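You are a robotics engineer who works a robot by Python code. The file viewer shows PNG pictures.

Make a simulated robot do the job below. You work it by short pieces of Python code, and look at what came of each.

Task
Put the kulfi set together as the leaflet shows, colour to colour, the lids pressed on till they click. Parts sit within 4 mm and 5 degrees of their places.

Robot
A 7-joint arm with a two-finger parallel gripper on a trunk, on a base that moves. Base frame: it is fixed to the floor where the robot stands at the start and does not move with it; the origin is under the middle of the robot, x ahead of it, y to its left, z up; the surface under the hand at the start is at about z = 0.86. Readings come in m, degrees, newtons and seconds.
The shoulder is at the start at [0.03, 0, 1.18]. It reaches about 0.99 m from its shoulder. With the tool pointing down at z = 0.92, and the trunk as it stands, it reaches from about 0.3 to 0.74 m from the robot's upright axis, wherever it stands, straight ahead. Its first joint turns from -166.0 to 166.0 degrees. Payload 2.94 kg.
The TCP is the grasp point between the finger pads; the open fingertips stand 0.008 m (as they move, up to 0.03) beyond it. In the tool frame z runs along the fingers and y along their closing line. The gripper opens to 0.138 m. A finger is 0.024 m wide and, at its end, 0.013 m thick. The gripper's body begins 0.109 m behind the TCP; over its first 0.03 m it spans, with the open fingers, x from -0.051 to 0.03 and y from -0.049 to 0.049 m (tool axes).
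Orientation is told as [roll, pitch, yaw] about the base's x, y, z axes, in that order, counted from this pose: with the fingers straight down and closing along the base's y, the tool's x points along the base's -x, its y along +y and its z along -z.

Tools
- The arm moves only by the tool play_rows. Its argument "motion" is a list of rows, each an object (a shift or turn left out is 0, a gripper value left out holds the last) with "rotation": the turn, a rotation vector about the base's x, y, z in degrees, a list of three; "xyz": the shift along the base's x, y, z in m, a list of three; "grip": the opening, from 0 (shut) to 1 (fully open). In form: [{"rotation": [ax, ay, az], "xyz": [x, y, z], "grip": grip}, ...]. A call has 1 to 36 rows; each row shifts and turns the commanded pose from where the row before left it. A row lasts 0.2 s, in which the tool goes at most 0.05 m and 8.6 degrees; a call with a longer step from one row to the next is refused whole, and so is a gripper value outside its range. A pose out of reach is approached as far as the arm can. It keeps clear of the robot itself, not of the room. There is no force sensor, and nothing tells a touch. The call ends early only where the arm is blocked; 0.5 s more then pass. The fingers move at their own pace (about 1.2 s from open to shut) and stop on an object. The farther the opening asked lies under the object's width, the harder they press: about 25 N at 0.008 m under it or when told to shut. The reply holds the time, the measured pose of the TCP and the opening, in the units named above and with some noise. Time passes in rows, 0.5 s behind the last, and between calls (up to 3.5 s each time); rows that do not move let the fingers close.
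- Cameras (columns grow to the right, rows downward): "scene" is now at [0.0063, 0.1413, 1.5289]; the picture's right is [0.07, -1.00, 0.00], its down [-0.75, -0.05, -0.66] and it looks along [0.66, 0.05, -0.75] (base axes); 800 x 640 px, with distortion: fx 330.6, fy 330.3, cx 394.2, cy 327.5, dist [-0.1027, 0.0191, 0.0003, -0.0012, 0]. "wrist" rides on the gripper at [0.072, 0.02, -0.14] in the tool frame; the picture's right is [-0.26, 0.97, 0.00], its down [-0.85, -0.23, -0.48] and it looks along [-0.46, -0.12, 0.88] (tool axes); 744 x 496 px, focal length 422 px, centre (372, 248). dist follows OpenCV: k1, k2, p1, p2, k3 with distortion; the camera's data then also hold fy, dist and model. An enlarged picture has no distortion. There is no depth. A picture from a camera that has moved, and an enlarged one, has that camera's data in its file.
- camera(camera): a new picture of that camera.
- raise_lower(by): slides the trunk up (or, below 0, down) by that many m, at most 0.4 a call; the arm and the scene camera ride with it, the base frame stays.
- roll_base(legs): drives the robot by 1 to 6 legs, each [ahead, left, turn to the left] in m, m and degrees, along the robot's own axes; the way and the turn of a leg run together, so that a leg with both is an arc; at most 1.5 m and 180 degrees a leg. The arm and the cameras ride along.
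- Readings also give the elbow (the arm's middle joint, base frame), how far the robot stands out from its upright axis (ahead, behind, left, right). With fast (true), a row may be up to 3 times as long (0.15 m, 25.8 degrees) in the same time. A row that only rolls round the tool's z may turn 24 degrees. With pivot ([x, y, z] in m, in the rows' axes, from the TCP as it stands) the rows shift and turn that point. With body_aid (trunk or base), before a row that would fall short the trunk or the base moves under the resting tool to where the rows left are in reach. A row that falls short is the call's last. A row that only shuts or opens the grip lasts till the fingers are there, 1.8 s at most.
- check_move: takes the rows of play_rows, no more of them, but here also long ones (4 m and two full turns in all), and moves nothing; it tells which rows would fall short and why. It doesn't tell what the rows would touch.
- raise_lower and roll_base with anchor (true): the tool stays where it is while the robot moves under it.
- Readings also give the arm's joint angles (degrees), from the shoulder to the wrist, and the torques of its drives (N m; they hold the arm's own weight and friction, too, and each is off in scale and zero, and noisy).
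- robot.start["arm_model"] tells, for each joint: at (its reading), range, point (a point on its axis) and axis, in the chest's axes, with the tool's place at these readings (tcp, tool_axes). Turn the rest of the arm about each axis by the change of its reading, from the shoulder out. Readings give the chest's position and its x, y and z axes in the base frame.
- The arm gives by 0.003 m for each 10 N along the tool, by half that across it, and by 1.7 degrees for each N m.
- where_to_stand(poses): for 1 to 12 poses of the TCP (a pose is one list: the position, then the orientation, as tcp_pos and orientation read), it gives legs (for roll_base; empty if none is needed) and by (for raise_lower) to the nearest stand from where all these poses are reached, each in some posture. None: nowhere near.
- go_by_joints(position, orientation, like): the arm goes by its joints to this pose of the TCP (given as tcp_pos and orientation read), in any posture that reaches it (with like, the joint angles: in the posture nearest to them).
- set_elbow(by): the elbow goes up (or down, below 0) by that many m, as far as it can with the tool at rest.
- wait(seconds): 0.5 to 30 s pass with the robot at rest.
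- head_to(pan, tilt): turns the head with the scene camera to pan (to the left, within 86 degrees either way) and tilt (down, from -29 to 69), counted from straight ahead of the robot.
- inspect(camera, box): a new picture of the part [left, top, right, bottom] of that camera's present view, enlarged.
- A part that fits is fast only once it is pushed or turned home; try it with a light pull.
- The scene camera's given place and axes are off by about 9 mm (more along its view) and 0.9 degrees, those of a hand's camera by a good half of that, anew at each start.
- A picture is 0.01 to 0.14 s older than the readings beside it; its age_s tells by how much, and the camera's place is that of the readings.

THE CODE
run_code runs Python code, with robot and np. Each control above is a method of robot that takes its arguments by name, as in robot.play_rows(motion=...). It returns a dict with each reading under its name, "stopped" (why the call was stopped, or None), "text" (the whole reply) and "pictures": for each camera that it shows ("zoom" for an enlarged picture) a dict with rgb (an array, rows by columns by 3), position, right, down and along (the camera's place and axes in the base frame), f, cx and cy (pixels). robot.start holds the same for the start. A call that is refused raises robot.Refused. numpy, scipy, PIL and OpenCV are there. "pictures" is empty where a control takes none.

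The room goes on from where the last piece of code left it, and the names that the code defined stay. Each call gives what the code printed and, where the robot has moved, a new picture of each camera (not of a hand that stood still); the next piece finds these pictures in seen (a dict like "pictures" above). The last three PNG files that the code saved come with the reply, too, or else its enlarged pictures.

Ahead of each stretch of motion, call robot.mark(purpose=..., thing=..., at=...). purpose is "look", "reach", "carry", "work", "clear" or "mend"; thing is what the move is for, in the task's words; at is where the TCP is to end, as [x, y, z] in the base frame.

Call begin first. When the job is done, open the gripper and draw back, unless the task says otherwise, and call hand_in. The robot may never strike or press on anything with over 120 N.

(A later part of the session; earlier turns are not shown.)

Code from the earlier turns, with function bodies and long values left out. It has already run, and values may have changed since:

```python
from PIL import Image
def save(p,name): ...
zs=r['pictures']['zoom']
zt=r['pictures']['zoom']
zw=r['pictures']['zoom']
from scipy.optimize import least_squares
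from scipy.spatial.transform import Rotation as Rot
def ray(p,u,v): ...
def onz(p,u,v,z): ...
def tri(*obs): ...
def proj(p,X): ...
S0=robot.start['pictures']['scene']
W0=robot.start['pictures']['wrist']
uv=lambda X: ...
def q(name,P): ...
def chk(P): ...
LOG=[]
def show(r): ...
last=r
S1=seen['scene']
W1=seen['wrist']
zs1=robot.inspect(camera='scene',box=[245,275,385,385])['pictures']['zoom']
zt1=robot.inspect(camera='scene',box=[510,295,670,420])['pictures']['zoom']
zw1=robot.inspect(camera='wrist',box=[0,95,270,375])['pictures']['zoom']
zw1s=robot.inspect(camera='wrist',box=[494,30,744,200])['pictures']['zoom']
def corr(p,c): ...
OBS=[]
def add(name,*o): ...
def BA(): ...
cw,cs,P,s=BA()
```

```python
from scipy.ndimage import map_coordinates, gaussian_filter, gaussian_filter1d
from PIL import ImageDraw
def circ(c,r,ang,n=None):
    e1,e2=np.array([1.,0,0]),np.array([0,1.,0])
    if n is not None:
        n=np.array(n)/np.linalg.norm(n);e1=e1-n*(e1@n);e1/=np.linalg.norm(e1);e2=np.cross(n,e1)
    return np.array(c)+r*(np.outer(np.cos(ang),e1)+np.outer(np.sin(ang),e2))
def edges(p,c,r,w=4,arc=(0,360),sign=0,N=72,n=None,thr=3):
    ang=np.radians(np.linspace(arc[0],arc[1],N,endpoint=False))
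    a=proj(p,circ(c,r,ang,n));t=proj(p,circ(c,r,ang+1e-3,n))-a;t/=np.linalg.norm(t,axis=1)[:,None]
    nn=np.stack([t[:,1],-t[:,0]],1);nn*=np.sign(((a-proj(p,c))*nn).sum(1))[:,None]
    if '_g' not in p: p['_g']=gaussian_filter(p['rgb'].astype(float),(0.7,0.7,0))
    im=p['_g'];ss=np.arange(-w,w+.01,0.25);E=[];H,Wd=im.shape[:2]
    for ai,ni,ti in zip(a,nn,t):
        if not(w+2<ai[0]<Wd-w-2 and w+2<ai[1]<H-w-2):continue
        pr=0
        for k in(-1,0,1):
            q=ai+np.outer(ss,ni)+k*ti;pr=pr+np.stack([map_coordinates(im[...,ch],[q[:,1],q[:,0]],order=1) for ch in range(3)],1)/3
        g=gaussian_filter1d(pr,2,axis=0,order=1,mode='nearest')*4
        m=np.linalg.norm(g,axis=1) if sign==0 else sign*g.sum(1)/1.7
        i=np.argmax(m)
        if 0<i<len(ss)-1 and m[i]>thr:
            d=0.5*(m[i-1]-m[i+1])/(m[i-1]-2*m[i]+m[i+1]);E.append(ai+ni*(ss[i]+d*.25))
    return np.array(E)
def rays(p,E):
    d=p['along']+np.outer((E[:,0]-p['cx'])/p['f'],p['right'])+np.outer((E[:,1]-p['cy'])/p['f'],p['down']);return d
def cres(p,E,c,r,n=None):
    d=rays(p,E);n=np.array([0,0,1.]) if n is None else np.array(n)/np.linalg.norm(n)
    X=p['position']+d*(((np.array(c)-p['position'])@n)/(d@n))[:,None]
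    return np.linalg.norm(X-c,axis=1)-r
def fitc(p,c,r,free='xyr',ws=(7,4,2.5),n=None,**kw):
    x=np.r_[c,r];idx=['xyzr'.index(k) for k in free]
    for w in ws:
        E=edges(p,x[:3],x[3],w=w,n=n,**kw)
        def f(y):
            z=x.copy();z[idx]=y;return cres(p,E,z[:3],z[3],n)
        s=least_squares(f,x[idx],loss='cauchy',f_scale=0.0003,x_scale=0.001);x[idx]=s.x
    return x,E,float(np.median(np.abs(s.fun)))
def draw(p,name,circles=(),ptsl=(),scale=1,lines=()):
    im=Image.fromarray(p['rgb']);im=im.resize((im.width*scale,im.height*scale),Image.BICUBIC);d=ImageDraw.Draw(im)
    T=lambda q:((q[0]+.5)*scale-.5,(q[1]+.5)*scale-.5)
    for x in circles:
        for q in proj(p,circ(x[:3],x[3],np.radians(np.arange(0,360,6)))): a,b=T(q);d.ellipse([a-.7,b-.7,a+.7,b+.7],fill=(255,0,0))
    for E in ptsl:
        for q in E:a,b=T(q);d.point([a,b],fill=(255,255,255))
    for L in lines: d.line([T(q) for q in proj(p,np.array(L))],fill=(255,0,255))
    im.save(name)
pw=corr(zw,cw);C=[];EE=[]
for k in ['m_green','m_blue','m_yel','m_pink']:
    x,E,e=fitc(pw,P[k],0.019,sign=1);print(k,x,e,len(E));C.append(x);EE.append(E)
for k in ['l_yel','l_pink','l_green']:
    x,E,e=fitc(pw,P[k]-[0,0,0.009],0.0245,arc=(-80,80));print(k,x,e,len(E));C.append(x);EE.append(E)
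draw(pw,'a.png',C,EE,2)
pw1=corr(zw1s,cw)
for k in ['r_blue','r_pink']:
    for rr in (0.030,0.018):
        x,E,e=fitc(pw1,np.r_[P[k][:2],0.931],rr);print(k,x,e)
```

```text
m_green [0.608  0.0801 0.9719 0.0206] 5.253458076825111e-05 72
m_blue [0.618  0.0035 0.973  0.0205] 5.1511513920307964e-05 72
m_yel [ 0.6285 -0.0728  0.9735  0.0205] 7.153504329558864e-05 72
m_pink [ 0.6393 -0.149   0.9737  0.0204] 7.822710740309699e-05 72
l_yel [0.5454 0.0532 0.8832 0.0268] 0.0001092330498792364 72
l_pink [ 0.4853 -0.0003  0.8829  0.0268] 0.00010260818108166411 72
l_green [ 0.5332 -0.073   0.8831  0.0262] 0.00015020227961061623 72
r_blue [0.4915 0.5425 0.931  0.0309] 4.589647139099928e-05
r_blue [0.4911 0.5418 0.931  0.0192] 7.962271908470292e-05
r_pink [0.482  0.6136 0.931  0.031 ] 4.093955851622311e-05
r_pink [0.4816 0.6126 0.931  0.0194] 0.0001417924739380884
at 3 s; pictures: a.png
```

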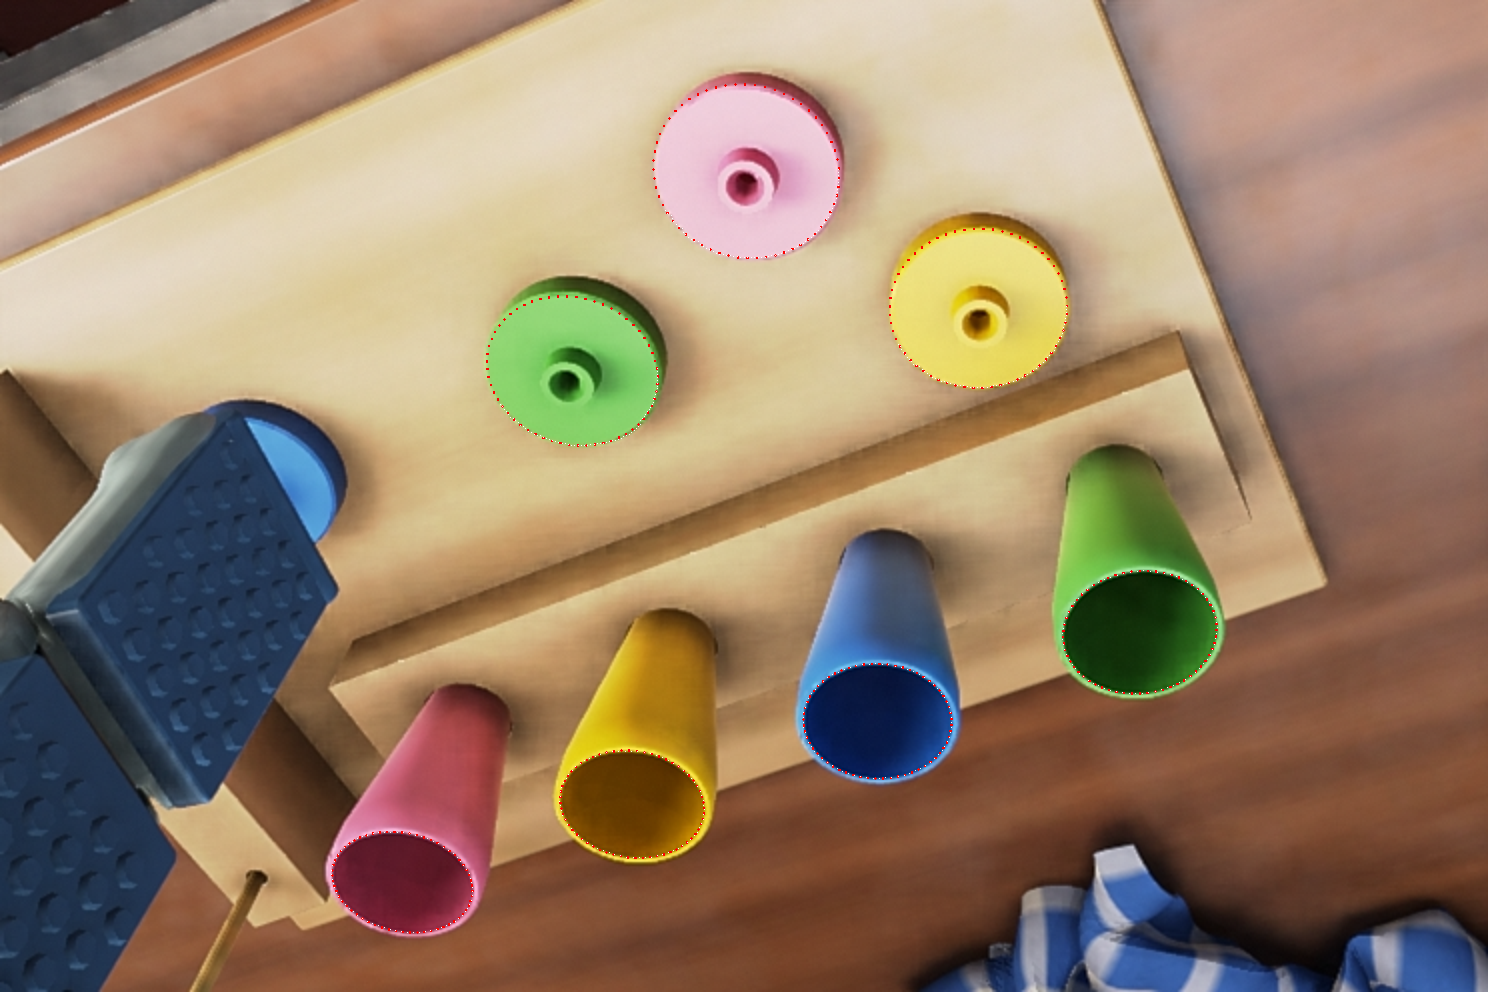

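```python
CMD=np.array([0.4409,0.3534,1.1825]);YAW=8.1;GRIP=1.0
def path(wps,vmax=0.045,vend=0.008,v0=0.012,acc=0.014,rad=0.03,start=None):
    pts=[np.array(CMD if start is None else start,float)]+[np.array(w,float) for w in wps]
    dense=[pts[0]]
    for i in range(1,len(pts)-1):
        a,b,c=pts[i-1],pts[i],pts[i+1];r_=rad[i-1] if np.ndim(rad) else rad
        la,lc=np.linalg.norm(b-a),np.linalg.norm(c-b)
        p0=b+(a-b)/la*min(r_,la*(0.5 if i>1 else 0.9));p2=b+(c-b)/lc*min(r_,lc*(0.5 if i<len(pts)-2 else 0.9))
        for t in np.linspace(0,1,15):dense.append((1-t)**2*p0+2*t*(1-t)*b+t*t*p2)
    dense.append(pts[-1]);dense=np.array(dense)
    s=np.r_[0,np.cumsum(np.linalg.norm(np.diff(dense,axis=0),axis=1))];L=s[-1]
    for n in range(1,200):
        i=np.arange(n);v=np.minimum(np.minimum(v0+acc*i,vend+acc*(n-1-i)),vmax)
        if v.sum()>=L:break
    ss=np.cumsum(v)*L/v.sum()
    return np.stack([np.interp(ss,s,dense[:,k]) for k in range(3)],1)
def rows_of(Q,grip=None,dyaw=0,gfrom=0,start=None,rot=None):
    prev=np.array(CMD if start is None else start);rows=[];n=len(Q)
    for i,q in enumerate(Q):
        row={'xyz':[round(float(a),5) for a in q-prev]};prev=prev+np.array(row['xyz'])
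        if dyaw:row['rotation']=[0,0,dyaw/n]
        if rot is not None:row['rotation']=[float(a)/n for a in rot]
        if grip is not None and i>=gfrom:row['grip']=float(grip)
        rows.append(row)
    return rows
def play(rows,check=True):
    global CMD,YAW,last
    if check:
        c=robot.check_move(motion=rows)
        if 'every row' not in c['text']: print('NOT MOVED',c['text']);return None
    r=robot.play_rows(motion=rows);last=r
    CMD=CMD+np.sum([x.get('xyz',[0,0,0]) for x in rows],0);YAW+=sum(x.get('rotation',[0,0,0])[2] for x in rows)
    LOG.append((CMD.copy(),r['tcp_pos'],r['orientation']))
    print('rows',len(rows),'cmd',CMD,'meas',r['tcp_pos'],'err',np.array(r['tcp_pos'])-CMD,r['orientation'],'gap',r['finger_gap'],'stopped',r['stopped'],'t',r['clock'],'\n  q',r['joint angles'],'tau',r['joint torques'],'chest',r['chest position'])
    return r
G=lambda gap:gap/0.138
robot.mark(purpose='reach',thing='green mould',at=[0.608,0.080,0.984])
r=play(rows_of(path([[0.608,0.080,1.045]]),grip=G(0.060)))
print(r['pictures'].keys())
```

```text
rows 11 cmd [0.608 0.08  1.045] meas [0.6065, 0.0817, 1.0436] err [-0.0015  0.0017 -0.0014] [0.2, 0.3, 8.1] gap 0.0599 stopped None t 5.1 
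  q [31.6, 34.1, 12.2, 86.3, -7.7, 60.7, -17.7] tau [-0.69, -24.67, -0.02, -7.4, 0.08, 0.04, 0.08] chest [0.0488, 0.2208, 1.1803]
dict_keys([])
at 5 s; pictures: scene, wrist
```

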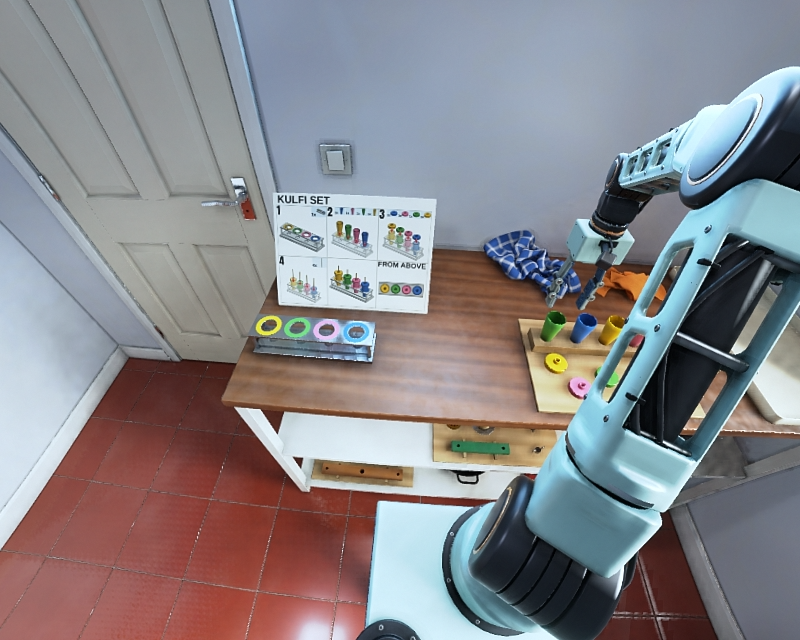

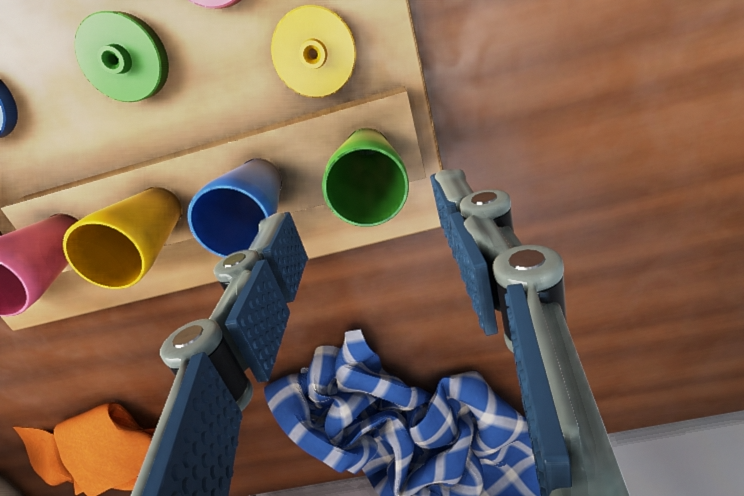

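```python
W2=seen['wrist'];r2=last
print(W2['position'],W2['age_s'])
pw=corr(W2,cw)
for k in ['m_green','m_blue','m_yel']:
    x,E,e=fitc(pw,P[k],0.0205,sign=1);print(k,x,e,len(E))
za=robot.inspect(camera='wrist',box=[215,195,335,315])['pictures']['zoom'];save(za,'a.png')
zb=robot.inspect(camera='wrist',box=[400,155,540,345])['pictures']['zoom'];save(zb,'b.png')
zc=robot.inspect(camera='wrist',box=[230,0,440,230])['pictures']['zoom'];save(zc,'c.png')
print(za['position'],za['f'],zb['f'])
def Rtool(o):
    return Rot.from_euler('xyz',o,degrees=True).as_matrix()@np.diag([-1,1,-1.])
for p,r in((W0,robot.start),(W2,r2)):
    R=Rtool(r['orientation']);print(R.T@(p['position']-r['tcp_pos']),R.T@p['right'],R.T@p['down'],R.T@p['along'])
```

```text
[0.5323 0.0916 1.1844] 0.096
m_green [0.6095 0.0794 0.9719 0.0208] 2.4899659730445722e-05 72
m_blue [0.6204 0.0026 0.973  0.0206] 3.1906232795777395e-05 56
m_yel [ 0.6316 -0.0738  0.9735  0.0206] 4.7619109808941934e-05 72
[0.5323 0.0916 1.1844] 1743.5 1101.2
[ 0.0705  0.0197 -0.139 ] [-0.2639  0.9646 -0.0006] [-0.8479 -0.2322 -0.4765] [-0.4598 -0.1252  0.8792]
[ 0.0728  0.0207 -0.1403] [-0.2595  0.9657  0.0006] [-0.8482 -0.2277 -0.4782] [-0.4617 -0.1246  0.8782]
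at 5 s; pictures: a.png, b.png, c.png
```

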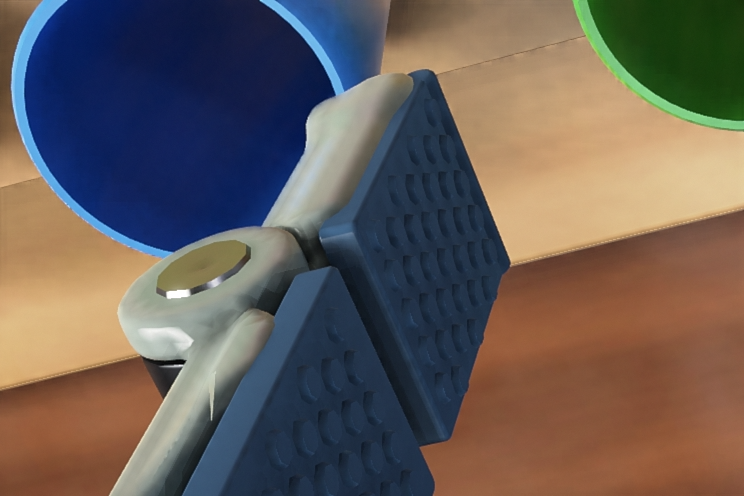

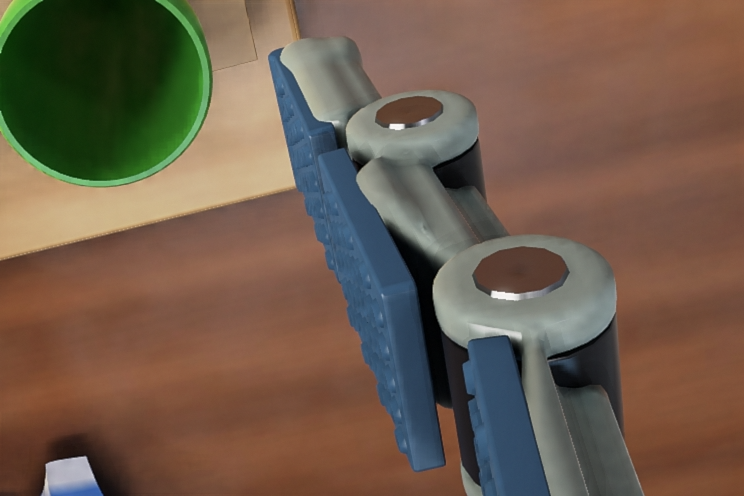

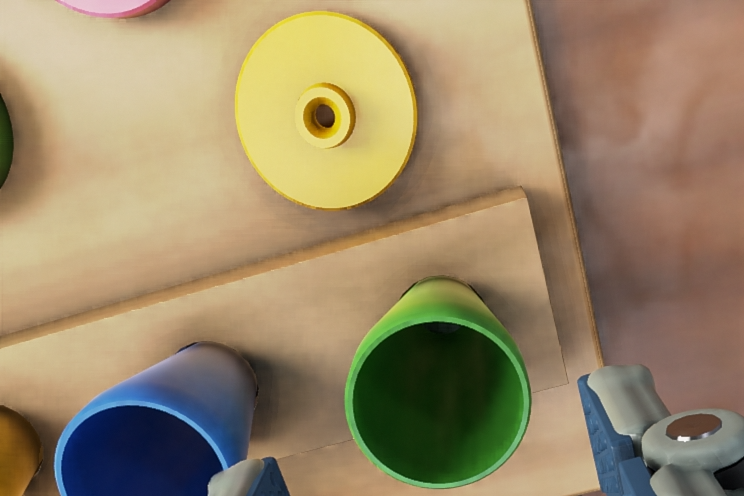

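```python
al=np.array([-0.4605,-0.1249,0.8788]);al/=np.linalg.norm(al);ri=np.array([-0.2617,0.9651,0]);ri-=al*(ri@al);ri/=np.linalg.norm(ri);do=np.cross(al,ri)
CAMT=dict(position=np.array([0.0718,0.0200,-0.1398]),right=ri,down=do,along=al)
def intool(p,c=None):
    q=dict(p);q.update(CAMT);return corr(q,cw if c is None else c)
def onplane(p,u,v,ax,val):
    o,d=ray(p,u,v);return o+d*(val-o[ax])/d[ax]
t=intool(za)
for n,q in [('tip near',(433,71)),('tip far',(510,266)),('base far',(450,441)),('base near',(354,226))]:print(n,onplane(t,*q,1,-0.030))
t=intool(zb)
for n,q in [('R tip near',(269,52)),('R base near',(309,136))]:print(n,onplane(t,*q,0,0.012),onplane(t,*q,0,0.011))
t=intool(za)
for n,q in [('L tip near',(433,71)),('L base near',(354,226))]:print(n,onplane(t,*q,0,0.012),onplane(t,*q,0,0.011))
print('pins',[onplane(intool(za),204,267,0,x) for x in (0.012,0.014)],[onplane(intool(zb),409,110,0,x) for x in (0.012,0.014)])
t=intool(W0)
for n,q,y in [('open R tip near',(547,166),.069),('open R tip far',(553,225),.069),('open R base far',(594,268),.069),('open L tip near',(188,259),-.069),('open L tip far',(213,305),-.069),('open L base far',(177,361),-.069)]:print(n,onplane(t,*q,1,y))
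```

```text
tip near [ 0.0131 -0.03    0.0191]
tip far [-0.0098 -0.03    0.0189]
base far [-0.0078 -0.03   -0.0149]
base near [ 0.0145 -0.03   -0.0151]
R tip near [0.012  0.0287 0.0235] [0.011  0.0288 0.0262]
R base near [ 0.012   0.0297 -0.0099] [ 0.011   0.0299 -0.0078]
L tip near [ 0.012  -0.031   0.0221] [ 0.011  -0.0318  0.0248]
L base near [ 0.012  -0.0322 -0.0097] [ 0.011  -0.0331 -0.0075]
pins [array([ 0.012 , -0.0457, -0.0105]), array([ 0.014 , -0.0435, -0.0148])] [array([ 0.012 ,  0.0425, -0.0095]), array([ 0.014 ,  0.0418, -0.0139])]
open R tip near [0.0098 0.069  0.0086]
open R tip far [-0.0137  0.069   0.0068]
open R base far [-0.0121  0.069  -0.0272]
open L tip near [ 0.0114 -0.069   0.0015]
open L tip far [-0.0109 -0.069   0.0012]
open L base far [-0.0091 -0.069  -0.0327]
at 5 s; pictures: none, as the robot has not moved
```

```python
def crop(p,box,name,s=6,grid=10):
    im=Image.fromarray(p['rgb']).crop(box);im=im.resize((im.width*s,im.height*s),Image.BICUBIC);d=ImageDraw.Draw(im)
    for x in range((box[0]//grid+1)*grid,box[2],grid):
        X=(x-box[0]+.5)*s;d.line([X,0,X,6],fill=(255,0,0));d.text((X-8,7),str(x),fill=(255,0,0))
    for y in range((box[1]//grid+1)*grid,box[3],grid):
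        Y_=(y-box[1]+.5)*s;d.line([0,Y_,6,Y_],fill=(255,0,0));d.text((7,Y_-5),str(y),fill=(255,0,0))
    im.save(name)
crop(W0,(70,245,230,375),'a.png');crop(W0,(535,150,695,280),'b.png')
```

```text
at 5 s; pictures: a.png, b.png
```

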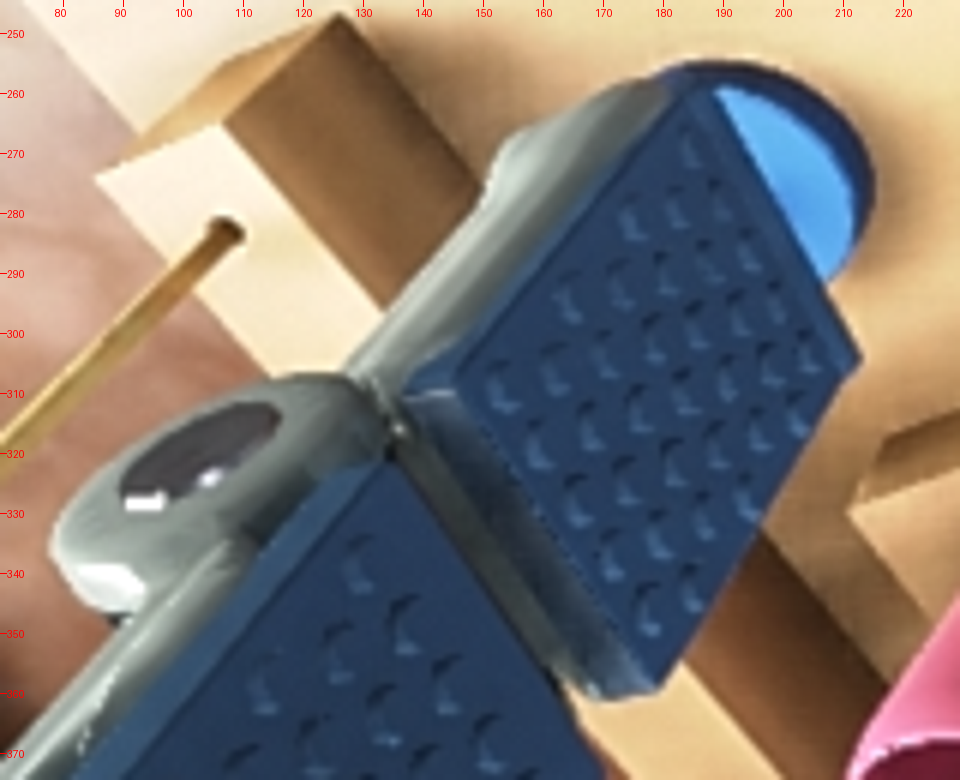

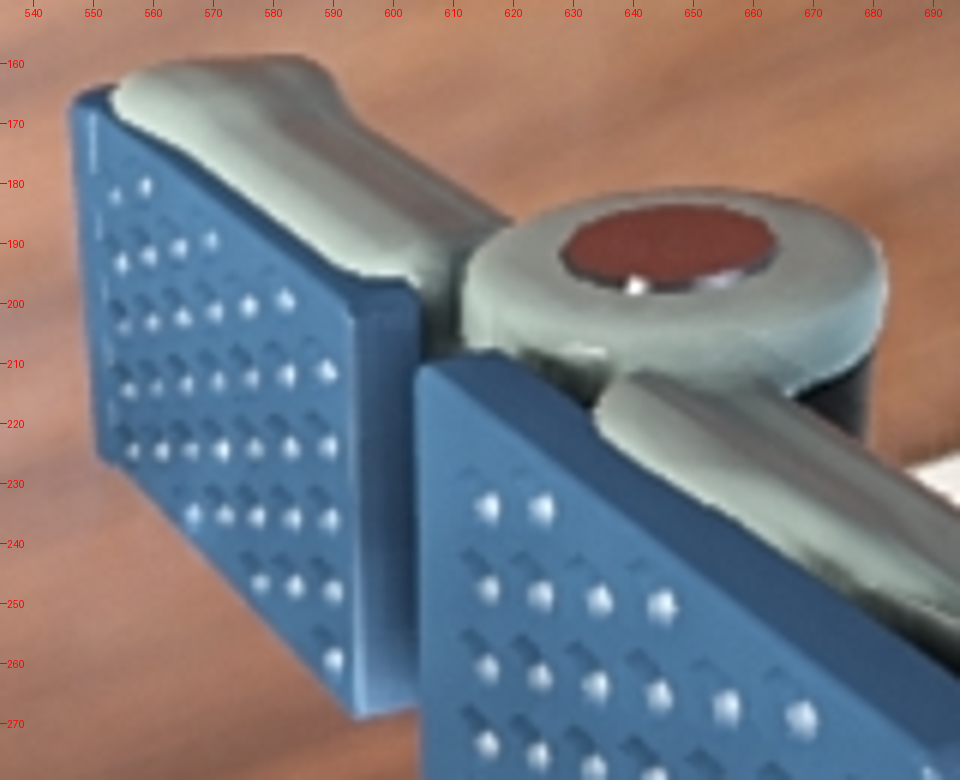

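```python
FO=[(W0,0,-1,'tn',186.5,257),(W0,0,-1,'tf',213,304),(W0,0,-1,'bf',178.5,360),(W0,0,-1,'bn',145,309.5),(W0,0,-1,'pin',102.5,320),
(W0,0,1,'tn',546.5,166.5),(W0,0,1,'tf',551,226),(W0,0,1,'bf',594,269),(W0,0,1,'bn',593,201),(W0,0,1,'pin',646,190),
(za,1,-1,'tn',433,71),(za,1,-1,'tf',510,266),(za,1,-1,'bf',450,441),(za,1,-1,'bn',354,229),(za,1,-1,'pin',204,266),
(zb,1,1,'tn',269,52),(zb,1,1,'bn',309,136),(zb,1,1,'pin',409,109)]
gaps=[0.1378,0.0599]
def fres(c,g):
    hw,Lp,dy,px,py,pz=g[:6];tz=g[6:];out=[]
    for p,i,sg,k,u,v in FO:
        y=gaps[i]/2+dy
        X={'tn':[hw,y,tz[i]],'tf':[-hw,y,tz[i]],'bf':[-hw,y,tz[i]-Lp],'bn':[hw,y,tz[i]-Lp],'pin':[px,y+py,tz[i]-pz]}[k];X=np.array(X)*[1,sg,1]
        out+=list((proj(intool(p,c),X)[0]-[u,v])/p['f']/(0.0012 if k=='pin' else 0.002))
    return out+[(hw-0.0117)/0.0005,dy/0.001,(tz[0]-0.008)/0.001]
g0=np.r_[0.0117,0.034,0,0.013,0.012,0.033,0.008,0.023]
s=least_squares(lambda x:np.r_[fres(x[:6],x[6:]),x[:3]/0.003,x[3:6]/0.006],np.r_[np.zeros(6),g0],x_scale=0.01)
print(s.x,np.sqrt(np.mean(s.fun**2)));print(np.sqrt(np.diag(np.linalg.inv(s.jac.T@s.jac))))
print(s.fun)
```

```text
[ 0.0019 -0.0002  0.002   0.012   0.0003  0.0015  0.0117  0.0343  0.0013  0.013   0.0129  0.0374  0.0078  0.0289] 0.9775630398436671
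[0.0006 0.0008 0.0011 0.0039 0.0035 0.001  0.0001 0.0004 0.0002 0.0003 0.0003 0.0006 0.001  0.001 ]
[ 0.1034  0.1753 -0.9511  0.0223  0.908   1.8848  0.4907 -0.9195 -0.1995 -0.3382  0.8318 -0.5857  1.0232 -2.5282  0.0575  1.5103 -1.2797  0.9204
 -0.0966 -0.4379 -1.3451  0.0397 -1.94   -1.4498  0.7767  0.4141  1.4673 -0.5723  0.0263 -0.1017  1.4871  0.3159 -1.4813 -0.0778  0.1738  0.9978
 -0.0599  1.2565 -0.2015  0.6438 -0.0652  0.6526  1.9948  0.0557  0.2565]
at 5 s; pictures: none, as the robot has not moved
```

```python
VIEWS={}   # name -> (kind, nominal camera pose)
def camfrom(pos,o):
    R=Rtool(o);return dict(position=np.array(pos)+R@CAMT['position'],right=R@CAMT['right'],down=R@CAMT['down'],along=R@CAMT['along'])
def addview(name,p,kind='w',r=None):
    d={k:np.array(p[k],float) for k in('position','right','down','along')};w=1
    if r is not None:
        e=camfrom(r['tcp_pos'],r['orientation']);d={k:(d[k]+e[k])/2 for k in d};w=1.4
    VIEWS[name]=(kind,corr(d,np.zeros(6)),w)
addview('W0',W0,r=robot.start);addview('W1',W1);addview('W2',W2,r=r2);addview('S0',S0,'s');addview('S1',S1,'s')
vname={id(zt):'S0',id(zs):'S0',id(S0):'S0',id(zw):'W0',id(W0):'W0',id(zt1):'S1',id(zs1):'S1',id(S1):'S1',id(zw1):'W1',id(zw1s):'W1',id(W1):'W1'}
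intr=lambda p:{k:p[k] for k in('f','cx','cy','fy','dist') if k in p}
PO=[(n,vname[id(p)],intr(p),u,v) for n,p,k,u,v in OBS]
CO=[]  # (point, view, intr, edge pts, radius name, dz name)
PAR={'r_in':0.0206,'r_ring':0.031,'r_lid':0.0265,'dz_lid':-0.009,'r_hub':0.0075}
DV={};PTS=dict(P)
def cam(v,p):
    k,d,w=VIEWS[v];q=dict(p);q.update(corr(corr(d,DV.get(v,np.zeros(6))),cw if k=='w' else cs));return q
def addcirc(n,v,p,rn,dzn=None,**kw):
    q=cam(v,p);c=PTS[n]+[0,0,PAR[dzn] if dzn else 0]
    x,E,e=fitc(q,c,PAR[rn],**kw);ok=np.abs(cres(q,E,x[:3],x[3]))<max(3*e,0.00015);E=E[ok]
    print(' ',n,v,x,'e %.5f'%e,len(E))
    CO.append((n,v,intr(p),E[::max(1,len(E)//16)],rn,dzn));return x
def solve(fixcal=False,verbose=True):
    global cw,cs,g0
    pn=sorted({o[0] for o in PO}|{o[0] for o in CO});vn=sorted(VIEWS);qn=sorted(PAR)
    x0=np.r_[cw,cs,g0,[PAR[k] for k in qn],np.concatenate([DV.get(v,np.zeros(6)) for v in vn]),np.concatenate([PTS[n] for n in pn])]
    i1=12+len(g0);i2=i1+len(qn);i3=i2+6*len(vn)
    def un(x):return x[:6],x[6:12],x[12:i1],dict(zip(qn,x[i1:i2])),dict(zip(vn,x[i2:i3].reshape(-1,6))),dict(zip(pn,x[i3:].reshape(-1,3)))
    def res(x):
        a,b,g,pa,dv,pt=un(x);cm={v:corr(corr(VIEWS[v][1],dv[v]),a if VIEWS[v][0]=='w' else b) for v in vn};out=[]
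        for n,v,I,u_,v_ in PO:out.append((proj({**cm[v],**I},pt[n])[0]-[u_,v_])/I['f']/0.0012)
        for n,v,I,E,rn,dzn in CO:
            c=pt[n]+[0,0,pa[dzn] if dzn else 0];out.append(cres({**cm[v],**I},E,c,pa[rn])/np.linalg.norm(c-cm[v]['position'])/0.0006)
        out+=[fres(a,g),a[:3]/0.003,a[3:]/0.006,b[:3]/0.007,b[3:]/0.011,[(pa[k]-PAR[k])/0.005 for k in qn]]
        for v in vn:
            w=VIEWS[v][2];out+=[dv[v][:3]/0.0008*w,dv[v][3:]/0.002*w]
        return np.concatenate(out)
    s=least_squares(res,x0,loss='soft_l1',x_scale=0.005,max_nfev=25)
    cw,cs,g0,pa,dv,pt=un(s.x);PAR.update(pa);DV.update(dv);PTS.update(pt)
    sd=np.sqrt(np.diag(np.linalg.inv(s.jac.T@s.jac)))
    print('rms',np.sqrt(np.mean(s.fun**2)),'cw',cw,'sd',sd[:6],'\n g',g0,{k:round(float(v),4) for k,v in PAR.items()})
    if verbose:
        for n,d in zip(pn,sd[i3:].reshape(-1,3)):
            if n[1]=='_':print(n,PTS[n],d)
for k in ['m_green','m_blue','m_yel','m_pink']:addcirc(k,'W0',zw,'r_in',sign=1)
for k in ['m_green','m_blue','m_yel']:addcirc(k,'W2',W2,'r_in',sign=1)
for k in ['r_blue','r_pink']:addcirc(k,'W1',zw1s,'r_ring')
for k in ['r_blue','r_pink','r_green','r_yel']:addcirc(k,'S1',zs1,'r_ring',ws=(10,5,3));addcirc(k,'S0',zs,'r_ring',ws=(10,5,3))
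PO+=[('l_yel','W2',intr(zc),324,118),('l_green','W2',intr(W2),110.5,59),('blk_fl','W2',intr(zc),527,197)]
import time;t0=time.time();solve();print(time.time()-t0,DV)
```

```text
m_green W0 [0.6078 0.0803 0.9719 0.0207] e 0.00005 70
  m_blue W0 [0.618  0.0037 0.973  0.0206] e 0.00005 69
  m_yel W0 [ 0.6286 -0.0727  0.9735  0.0205] e 0.00007 69
  m_pink W0 [ 0.6395 -0.1491  0.9737  0.0205] e 0.00008 72
  m_green W2 [0.6098 0.0791 0.9719 0.0208] e 0.00003 72
  m_blue W2 [0.6206 0.0024 0.973  0.0206] e 0.00003 51
  m_yel W2 [ 0.6316 -0.0738  0.9735  0.0205] e 0.00005 71
  r_blue W1 [0.4916 0.5427 0.9306 0.0309] e 0.00005 50
  r_pink W1 [0.4813 0.612  0.9335 0.0308] e 0.00004 68
  r_blue S1 [0.4925 0.5429 0.9306 0.0309] e 0.00014 59
  r_blue S0 [0.4928 0.5443 0.9306 0.031 ] e 0.00013 66
  r_pink S1 [0.4811 0.613  0.9335 0.0308] e 0.00011 71
  r_pink S0 [0.4811 0.6137 0.9335 0.031 ] e 0.00012 67
  r_green S1 [0.4692 0.6823 0.9373 0.0306] e 0.00011 68
  r_green S0 [0.4691 0.682  0.9373 0.0307] e 0.00011 70
  r_yel S1 [0.4602 0.7531 0.9371 0.0308] e 0.00013 70
  r_yel S0 [0.4601 0.7532 0.9371 0.0309] e 0.00015 68
rms 0.5355366995626811 cw [ 0.0026 -0.0026  0.0028 -0.0029 -0.0033  0.003 ] sd [0.0004 0.0006 0.0013 0.0025 0.0022 0.0011] 
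 g [0.0116 0.0338 0.0012 0.0131 0.0129 0.0368 0.0079 0.0287] {'r_in': 0.0207, 'r_ring': 0.0311, 'r_lid': 0.0265, 'dz_lid': -0.009, 'r_hub': 0.0075}
b_FR [0.4558 0.498  0.8722] [0.0015 0.0014 0.0031]
l_green [ 0.5322 -0.0716  0.89  ] [0.0011 0.001  0.0021]
l_pink [0.4856 0.0012 0.8895] [0.0011 0.001  0.0022]
l_yel [0.5458 0.0547 0.8896] [0.001  0.0007 0.002 ]
m_blue [0.6194 0.0037 0.9696] [0.0011 0.0007 0.0017]
m_green [0.6083 0.0808 0.9699] [0.001  0.0006 0.0017]
m_pink [ 0.6419 -0.1511  0.9689] [0.0017 0.0014 0.0022]
m_yel [ 0.6305 -0.0735  0.9694] [0.0011 0.0009 0.0018]
p_BL [0.4934 0.802  0.9286] [0.004  0.0049 0.0053]
p_BR [0.5348 0.5079 0.9249] [0.0019 0.0015 0.0032]
p_FL [0.4259 0.7961 0.9236] [0.0034 0.0047 0.0052]
p_FR [0.464  0.4988 0.9242] [0.0015 0.0014 0.0029]
r_blue [0.4939 0.5448 0.9267] [0.0013 0.0013 0.0023]
r_green [0.4753 0.6878 0.9268] [0.0017 0.002  0.0028]
r_pink [0.4845 0.6162 0.9268] [0.0014 0.0016 0.0024]
r_yel [0.4657 0.7589 0.9273] [0.0018 0.0025 0.003 ]
15.091386318206787 {'S0': array([ 0.0001,  0.0001, -0.0002, -0.0004,  0.0006,  0.0001]), 'S1': array([-0.0001, -0.0001,  0.0001,  0.0001, -0.0004, -0.0003]), 'W0': array([-0.0001,  0.0002,  0.0002, -0.0013, -0.0003, -0.0004]), 'W1': array([ 0.0001,  0.0005,  0.    , -0.0024, -0.0002, -0.0003]), 'W2': array([ 0.0001, -0.0003, -0.0001,  0.0004, -0.0002, -0.    ])}
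at 5 s; pictures: none, as the robot has not moved
```

```python
robot.mark(purpose='reach',thing='green mould',at=[0.6083,0.0808,0.979])
r=play(rows_of(path([[0.609,0.0798,0.980]],vmax=0.025))+[{'grip':G(0.036)}])
```

```text
rows 5 cmd [0.609  0.0798 0.98  ] meas [0.6084, 0.083, 0.9802] err [-0.0006  0.0032  0.0002] [0.1, 0.3, 8.1] gap 0.0454 stopped None t 6.9 
  q [31.8, 39.4, 12.6, 89.0, -10.0, 52.9, -16.0] tau [-0.82, -25.72, 0.52, -7.72, 0.11, 0.08, 0.09] chest [0.0481, 0.2193, 1.18]
at 7 s; pictures: scene, wrist
```

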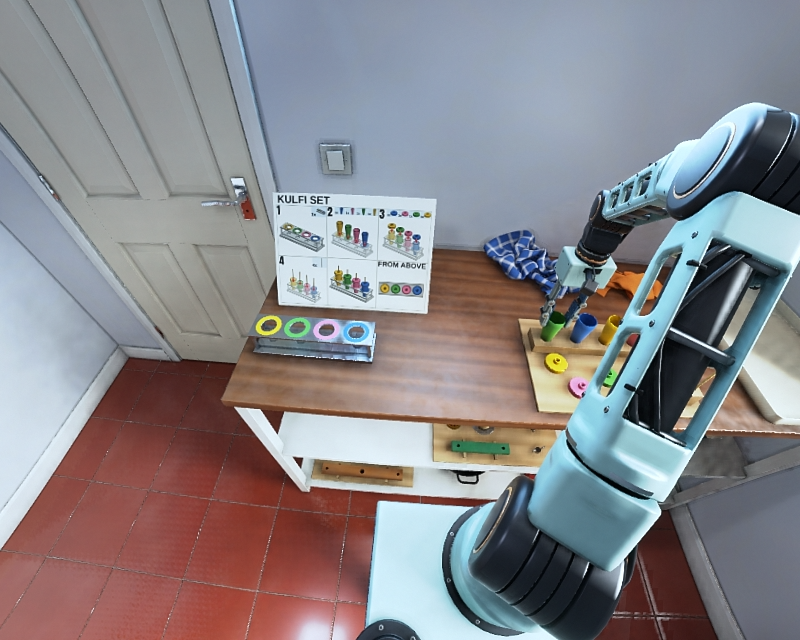

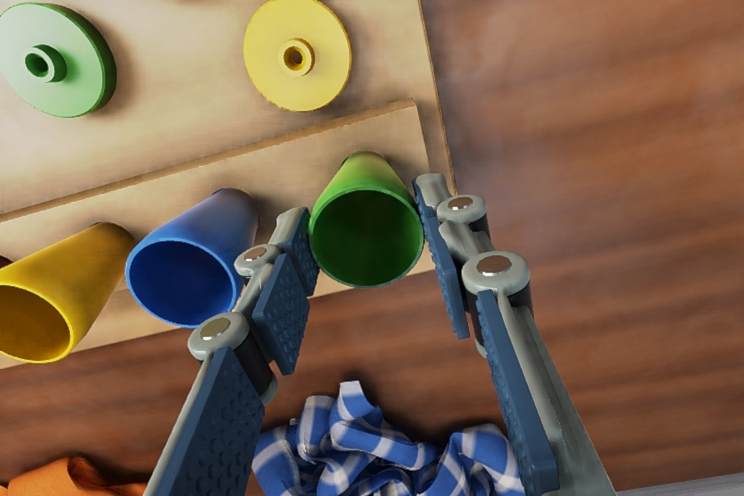

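```python
W3=seen['wrist'];addview('W3',W3,r=last)
for k in ['m_blue','m_yel']:addcirc(k,'W3',W3,'r_in',sign=1)
PO+=[('l_yel','W3',intr(W3),294.5,58),('l_green','W3',intr(W3),37,65)]
def held_rim(p,name=None):
    t=intool(p);x,E,e=fitc(t,[0,0,0.010],PAR['r_in'],free='xyz',sign=1,ws=(9,5,2.5));print('rim in tool',x,e,len(E))
    if name:draw(t,name,[x],[E],2)
    return x
held_rim(W3)
robot.mark(purpose='carry',thing='green mould',at=[0.4753,0.6878,0.985])
c0=CMD.copy()
r=play(rows_of(path([c0+[0,0,0.10],[0.4753,0.6878,1.08]],rad=0.055)))
```

```text
m_blue W3 [0.6198 0.0044 0.9696 0.0208] e 0.00004 63
  m_yel W3 [ 0.6308 -0.0728  0.9694  0.0207] e 0.00002 43
rim in tool [0.0001 0.0003 0.0078 0.0207] 7.189990342056259e-05 72
rows 19 cmd [0.4753 0.6878 1.08  ] meas [0.4751, 0.6897, 1.0793] err [-0.0002  0.0019 -0.0007] [0.1, 0.2, 8.2] gap 0.0454 stopped None t 11.2 
  q [-30.0, 43.7, 21.2, 65.2, -15.0, 73.8, 49.9] tau [-0.48, -28.0, 1.31, -8.23, 0.28, 0.02, 0.07] chest [0.0482, 0.2194, 1.1803]
at 11 s; pictures: scene, wrist
```

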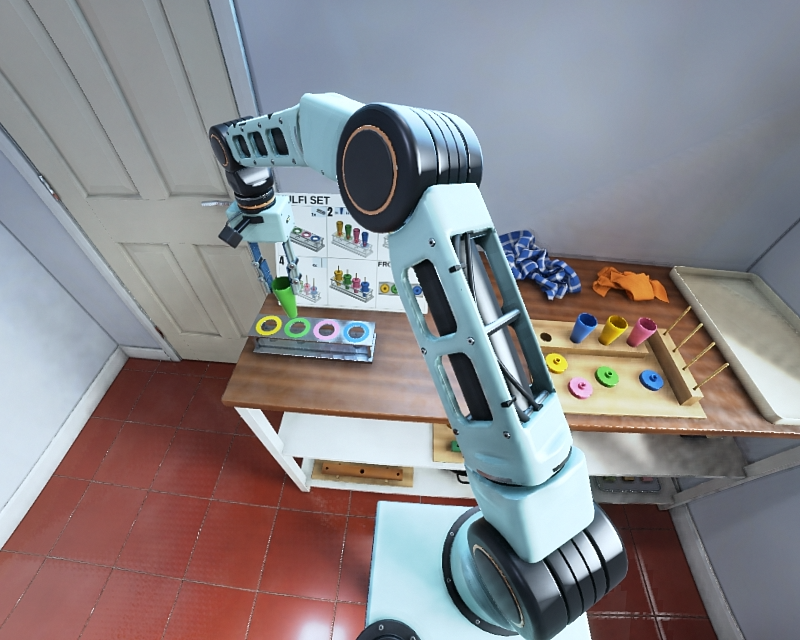

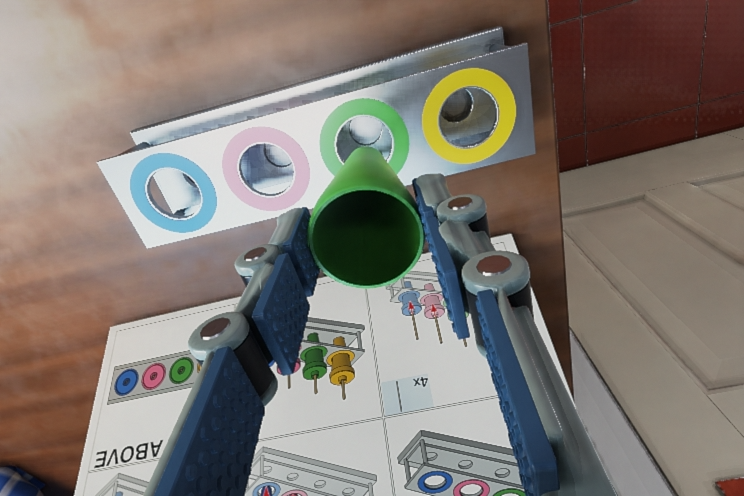

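```python
W4=seen['wrist'];S4=seen['scene'];r4=last;addview('W4',W4,r=last);addview('S4',S4,'s')
for k in ['r_blue','r_pink','r_green','r_yel']:addcirc(k,'W4',W4,'r_ring')
held_rim(W4)
z4=robot.inspect(camera='wrist',box=[300,55,520,205])['pictures']['zoom'];save(z4,'a.png')
zs4=robot.inspect(camera='scene',box=[235,260,385,370])['pictures']['zoom'];save(zs4,'b.png')
zt4=robot.inspect(camera='scene',box=[590,295,740,425])['pictures']['zoom'];save(zt4,'c.png')
PO+=[('p_FR','W4',intr(W4),96.5,162),('p_BR','W4',intr(W4),147,247.5),('p_FL','W4',intr(W4),527,43),('p_BL','W4',intr(W4),535,153)]
solve()
```

```text
r_blue W4 [0.4933 0.5441 0.9267 0.0308] e 0.00007 71
  r_pink W4 [0.4843 0.6154 0.9268 0.0308] e 0.00006 70
  r_green W4 [0.4752 0.6868 0.9268 0.0308] e 0.00007 56
  r_yel W4 [0.4659 0.7582 0.9273 0.031 ] e 0.00012 72
rim in tool [0.0001 0.0002 0.008  0.0207] 6.668853899267912e-05 72
rms 0.5793782147666743 cw [ 0.0028 -0.0027  0.0029 -0.0037 -0.0045  0.0026] sd [0.0003 0.0006 0.0014 0.0018 0.0015 0.001 ] 
 g [0.0116 0.0337 0.0011 0.0131 0.0129 0.0366 0.0077 0.0284] {'r_in': 0.0207, 'r_ring': 0.031, 'r_lid': 0.0265, 'dz_lid': -0.009, 'r_hub': 0.0075}
b_FR [0.456  0.497  0.8723] [0.0011 0.0009 0.0026]
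l_green [ 0.5323 -0.0714  0.891 ] [0.0008 0.0009 0.0018]
l_pink [0.4855 0.0014 0.8906] [0.001  0.0009 0.002 ]
l_yel [0.5456 0.0545 0.8905] [0.0008 0.0006 0.0018]
m_blue [0.6192 0.004  0.9701] [0.0008 0.0006 0.0015]
m_green [0.6082 0.0809 0.9702] [0.0008 0.0005 0.0016]
m_pink [ 0.6418 -0.1507  0.9694] [0.0015 0.0013 0.0021]
m_yel [ 0.6304 -0.0732  0.9699] [0.0009 0.0007 0.0016]
p_BL [0.4967 0.8041 0.9245] [0.0012 0.0012 0.0023]
p_BR [0.5346 0.5067 0.9255] [0.0009 0.0006 0.0017]
p_FL [0.4261 0.7957 0.9229] [0.001  0.0011 0.0022]
p_FR [0.464  0.4974 0.9255] [0.0009 0.0007 0.0018]
r_blue [0.4939 0.5436 0.927 ] [0.0008 0.0006 0.0016]
r_green [0.4757 0.6865 0.9266] [0.0009 0.0007 0.0017]
r_pink [0.4848 0.615  0.9268] [0.0009 0.0006 0.0016]
r_yel [0.4663 0.758  0.9267] [0.0009 0.0008 0.0017]
at 11 s; pictures: a.png, b.png, c.png
```

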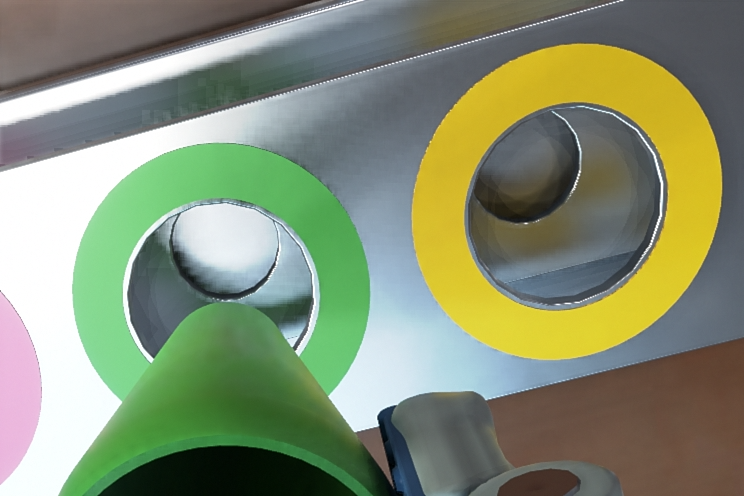

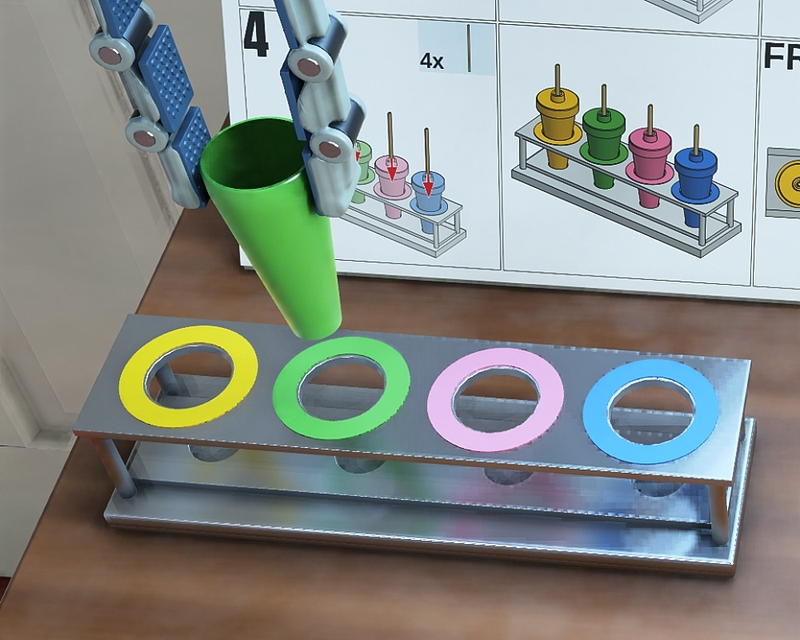

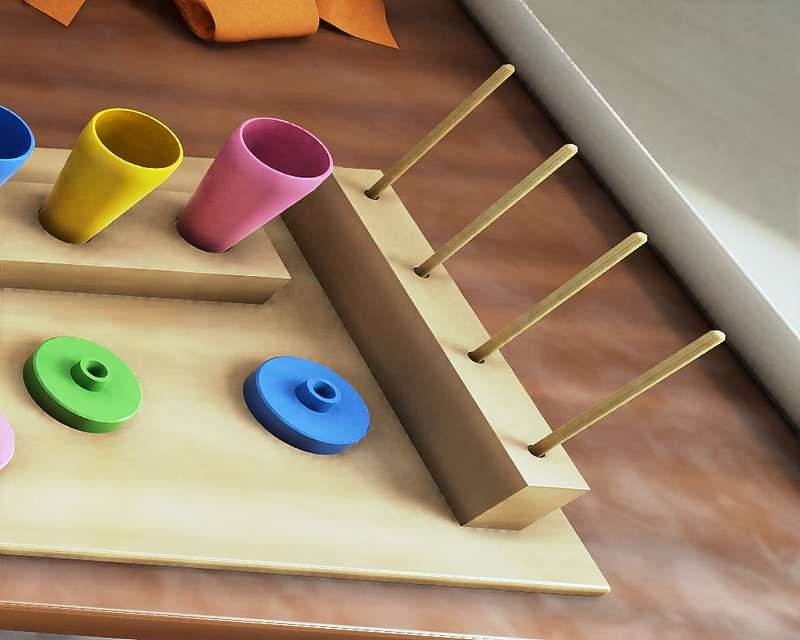

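```python
def tcp_of(v):
    k,d,w=VIEWS[v];d=corr(d,DV.get(v,np.zeros(6)))
    Rc=np.stack([d['right'],d['down'],d['along']],1);Rt=np.stack([CAMT['right'],CAMT['down'],CAMT['along']],1);R=Rc@Rt.T
    return d['position']-R@CAMT['position'],R
t4,R4=tcp_of('W4');print(t4,R4[:,2])
pa,pb=cam('W4',z4),cam('S4',zs4)
Ea=np.array([(188,316),(200,308),(212,304),(226,302),(243,304),(258,309),(270,319)],float)
Eb=np.array([(294,331),(300,336),(310,338),(322,338),(332,334),(339,327),(341,319)],float)
s=least_squares(lambda x:np.r_[cres(pa,Ea,x[:3],x[3]),cres(pb,Eb,x[:3],x[3])],np.r_[t4-[0,0,0.108],0.012],x_scale=0.001);print('tip',s.x,s.x[:3]-t4,s.fun)
x,E,e=fitc(pb,t4-[0,0,0.008],0.0207,free='xy',sign=1);print('rim in scene',x,x[:3]-t4)
for k,Eh in [('r_green',[(172,245),(180,274),(200,292),(226,299),(255,291),(274,270),(280,243),(270,217)]),('r_yel',[(480,201),(498,216),(523,222),(552,212),(572,190),(580,160),(574,132),(556,112)])]:
    s=least_squares(lambda x:cres(pa,np.array(Eh,float),np.r_[PTS[k][:2],x[0]],x[1]),[0.885,0.013],x_scale=0.001);print(k,'lower hole z,r',s.x,s.fun)
print('base corners',[tri((cam('S0',zs),*a),(cam('S4',zs4),*b)) for a,b in [((101,430),(105,514)),((669,407),(734,560)),((672,419),(733,574))]])
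x,E,e=fitc(pa,PTS['r_yel'],0.0193,free='xyr',ws=(5,3));print(x)
for i,(a,b) in enumerate([((591,128),(510,69)),((624,181),(573,149)),((661,240),(642,238)),((702,303),(720,335))]):print('stick top',i,tri((cam('S0',zt),*a),(cam('S4',zt4),*b)))
for i,(a,b) in enumerate([((535,236),(372,194)),((564,289),(422,271)),((594,347),(477,356)),((627,409),(537,450))]):print('stick hole',i,tri((cam('S0',zt),*a),(cam('S4',zt4),*b)))
print('l_blue',tri((cam('S0',zt),491,384),(cam('S4',zt4),322,389)))
```

```text
[0.4749 0.6901 1.0793] [-0.0039 -0.0007 -1.    ]
tip [0.476  0.6886 0.9709 0.0109] [ 0.0011 -0.0015 -0.1084] [-0.0001  0.      0.      0.0001  0.0001  0.0003  0.0002 -0.0002 -0.0003 -0.0006  0.0002  0.0004  0.0002 -0.0004]
rim in scene [0.4744 0.6891 1.0713 0.0207] [-0.0005 -0.0009 -0.008 ]
r_green lower hole z,r [0.8792 0.0129] [-0.0005 -0.0002 -0.0002 -0.      0.0003  0.0004  0.0004 -0.0002]
r_yel lower hole z,r [0.8792 0.0128] [-0.0003 -0.0002  0.0001  0.0001  0.     -0.0001  0.0001  0.0003]
base corners [(array([0.4183, 0.7947, 0.8695]), [0.0008, 0.0008]), (array([0.4586, 0.4977, 0.8698]), [0.0009, 0.0009]), (array([0.4566, 0.498 , 0.8612]), [0.0008, 0.0008])]
[0.4662 0.7574 0.9267 0.0196]
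stick top 0 (array([ 0.6753, -0.2389,  1.0171]), [0.0003, 0.0003])
stick top 1 (array([ 0.6195, -0.2454,  1.0185]), [0.0003, 0.0003])
stick top 2 (array([ 0.5658, -0.2541,  1.0176]), [0.0005, 0.0005])
stick top 3 (array([ 0.5124, -0.2626,  1.0179]), [0.0005, 0.0005])
stick hole 0 (array([ 0.6761, -0.239 ,  0.9134]), [0.0002, 0.0002])
stick hole 1 (array([ 0.6234, -0.2486,  0.9119]), [0.0004, 0.0004])
stick hole 2 (array([ 0.5675, -0.2553,  0.9132]), [0.0007, 0.0007])
stick hole 3 (array([ 0.5124, -0.2624,  0.9141]), [0.0004, 0.0004])
l_blue (array([ 0.546 , -0.1877,  0.8908]), [0.0002, 0.0002])
at 11 s; pictures: none, as the robot has not moved
```

```python
d=np.array([0.4752,0.6875,0.994])-t4
tgt=CMD+d
r=play(rows_of(path([[tgt[0],tgt[1],CMD[2]-0.03],tgt],vmax=0.025,vend=0.006,rad=0.01)))
z5=robot.inspect(camera='scene',box=[245,290,345,370])['pictures']['zoom'];save(z5,'a.png')
```

```text
rows 5 cmd [0.4756 0.6852 0.9947] meas [0.4749, 0.6863, 0.994] err [-0.0007  0.0011 -0.0007] [0.2, 0.2, 8.2] gap 0.0454 stopped None t 12.7 
  q [-29.3, 48.4, 20.9, 71.4, -17.2, 63.2, 51.3] tau [-0.5, -28.62, 1.35, -7.6, 0.19, 0.08, 0.11] chest [0.0481, 0.2193, 1.1802]
at 13 s; pictures: scene, wrist, a.png
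```

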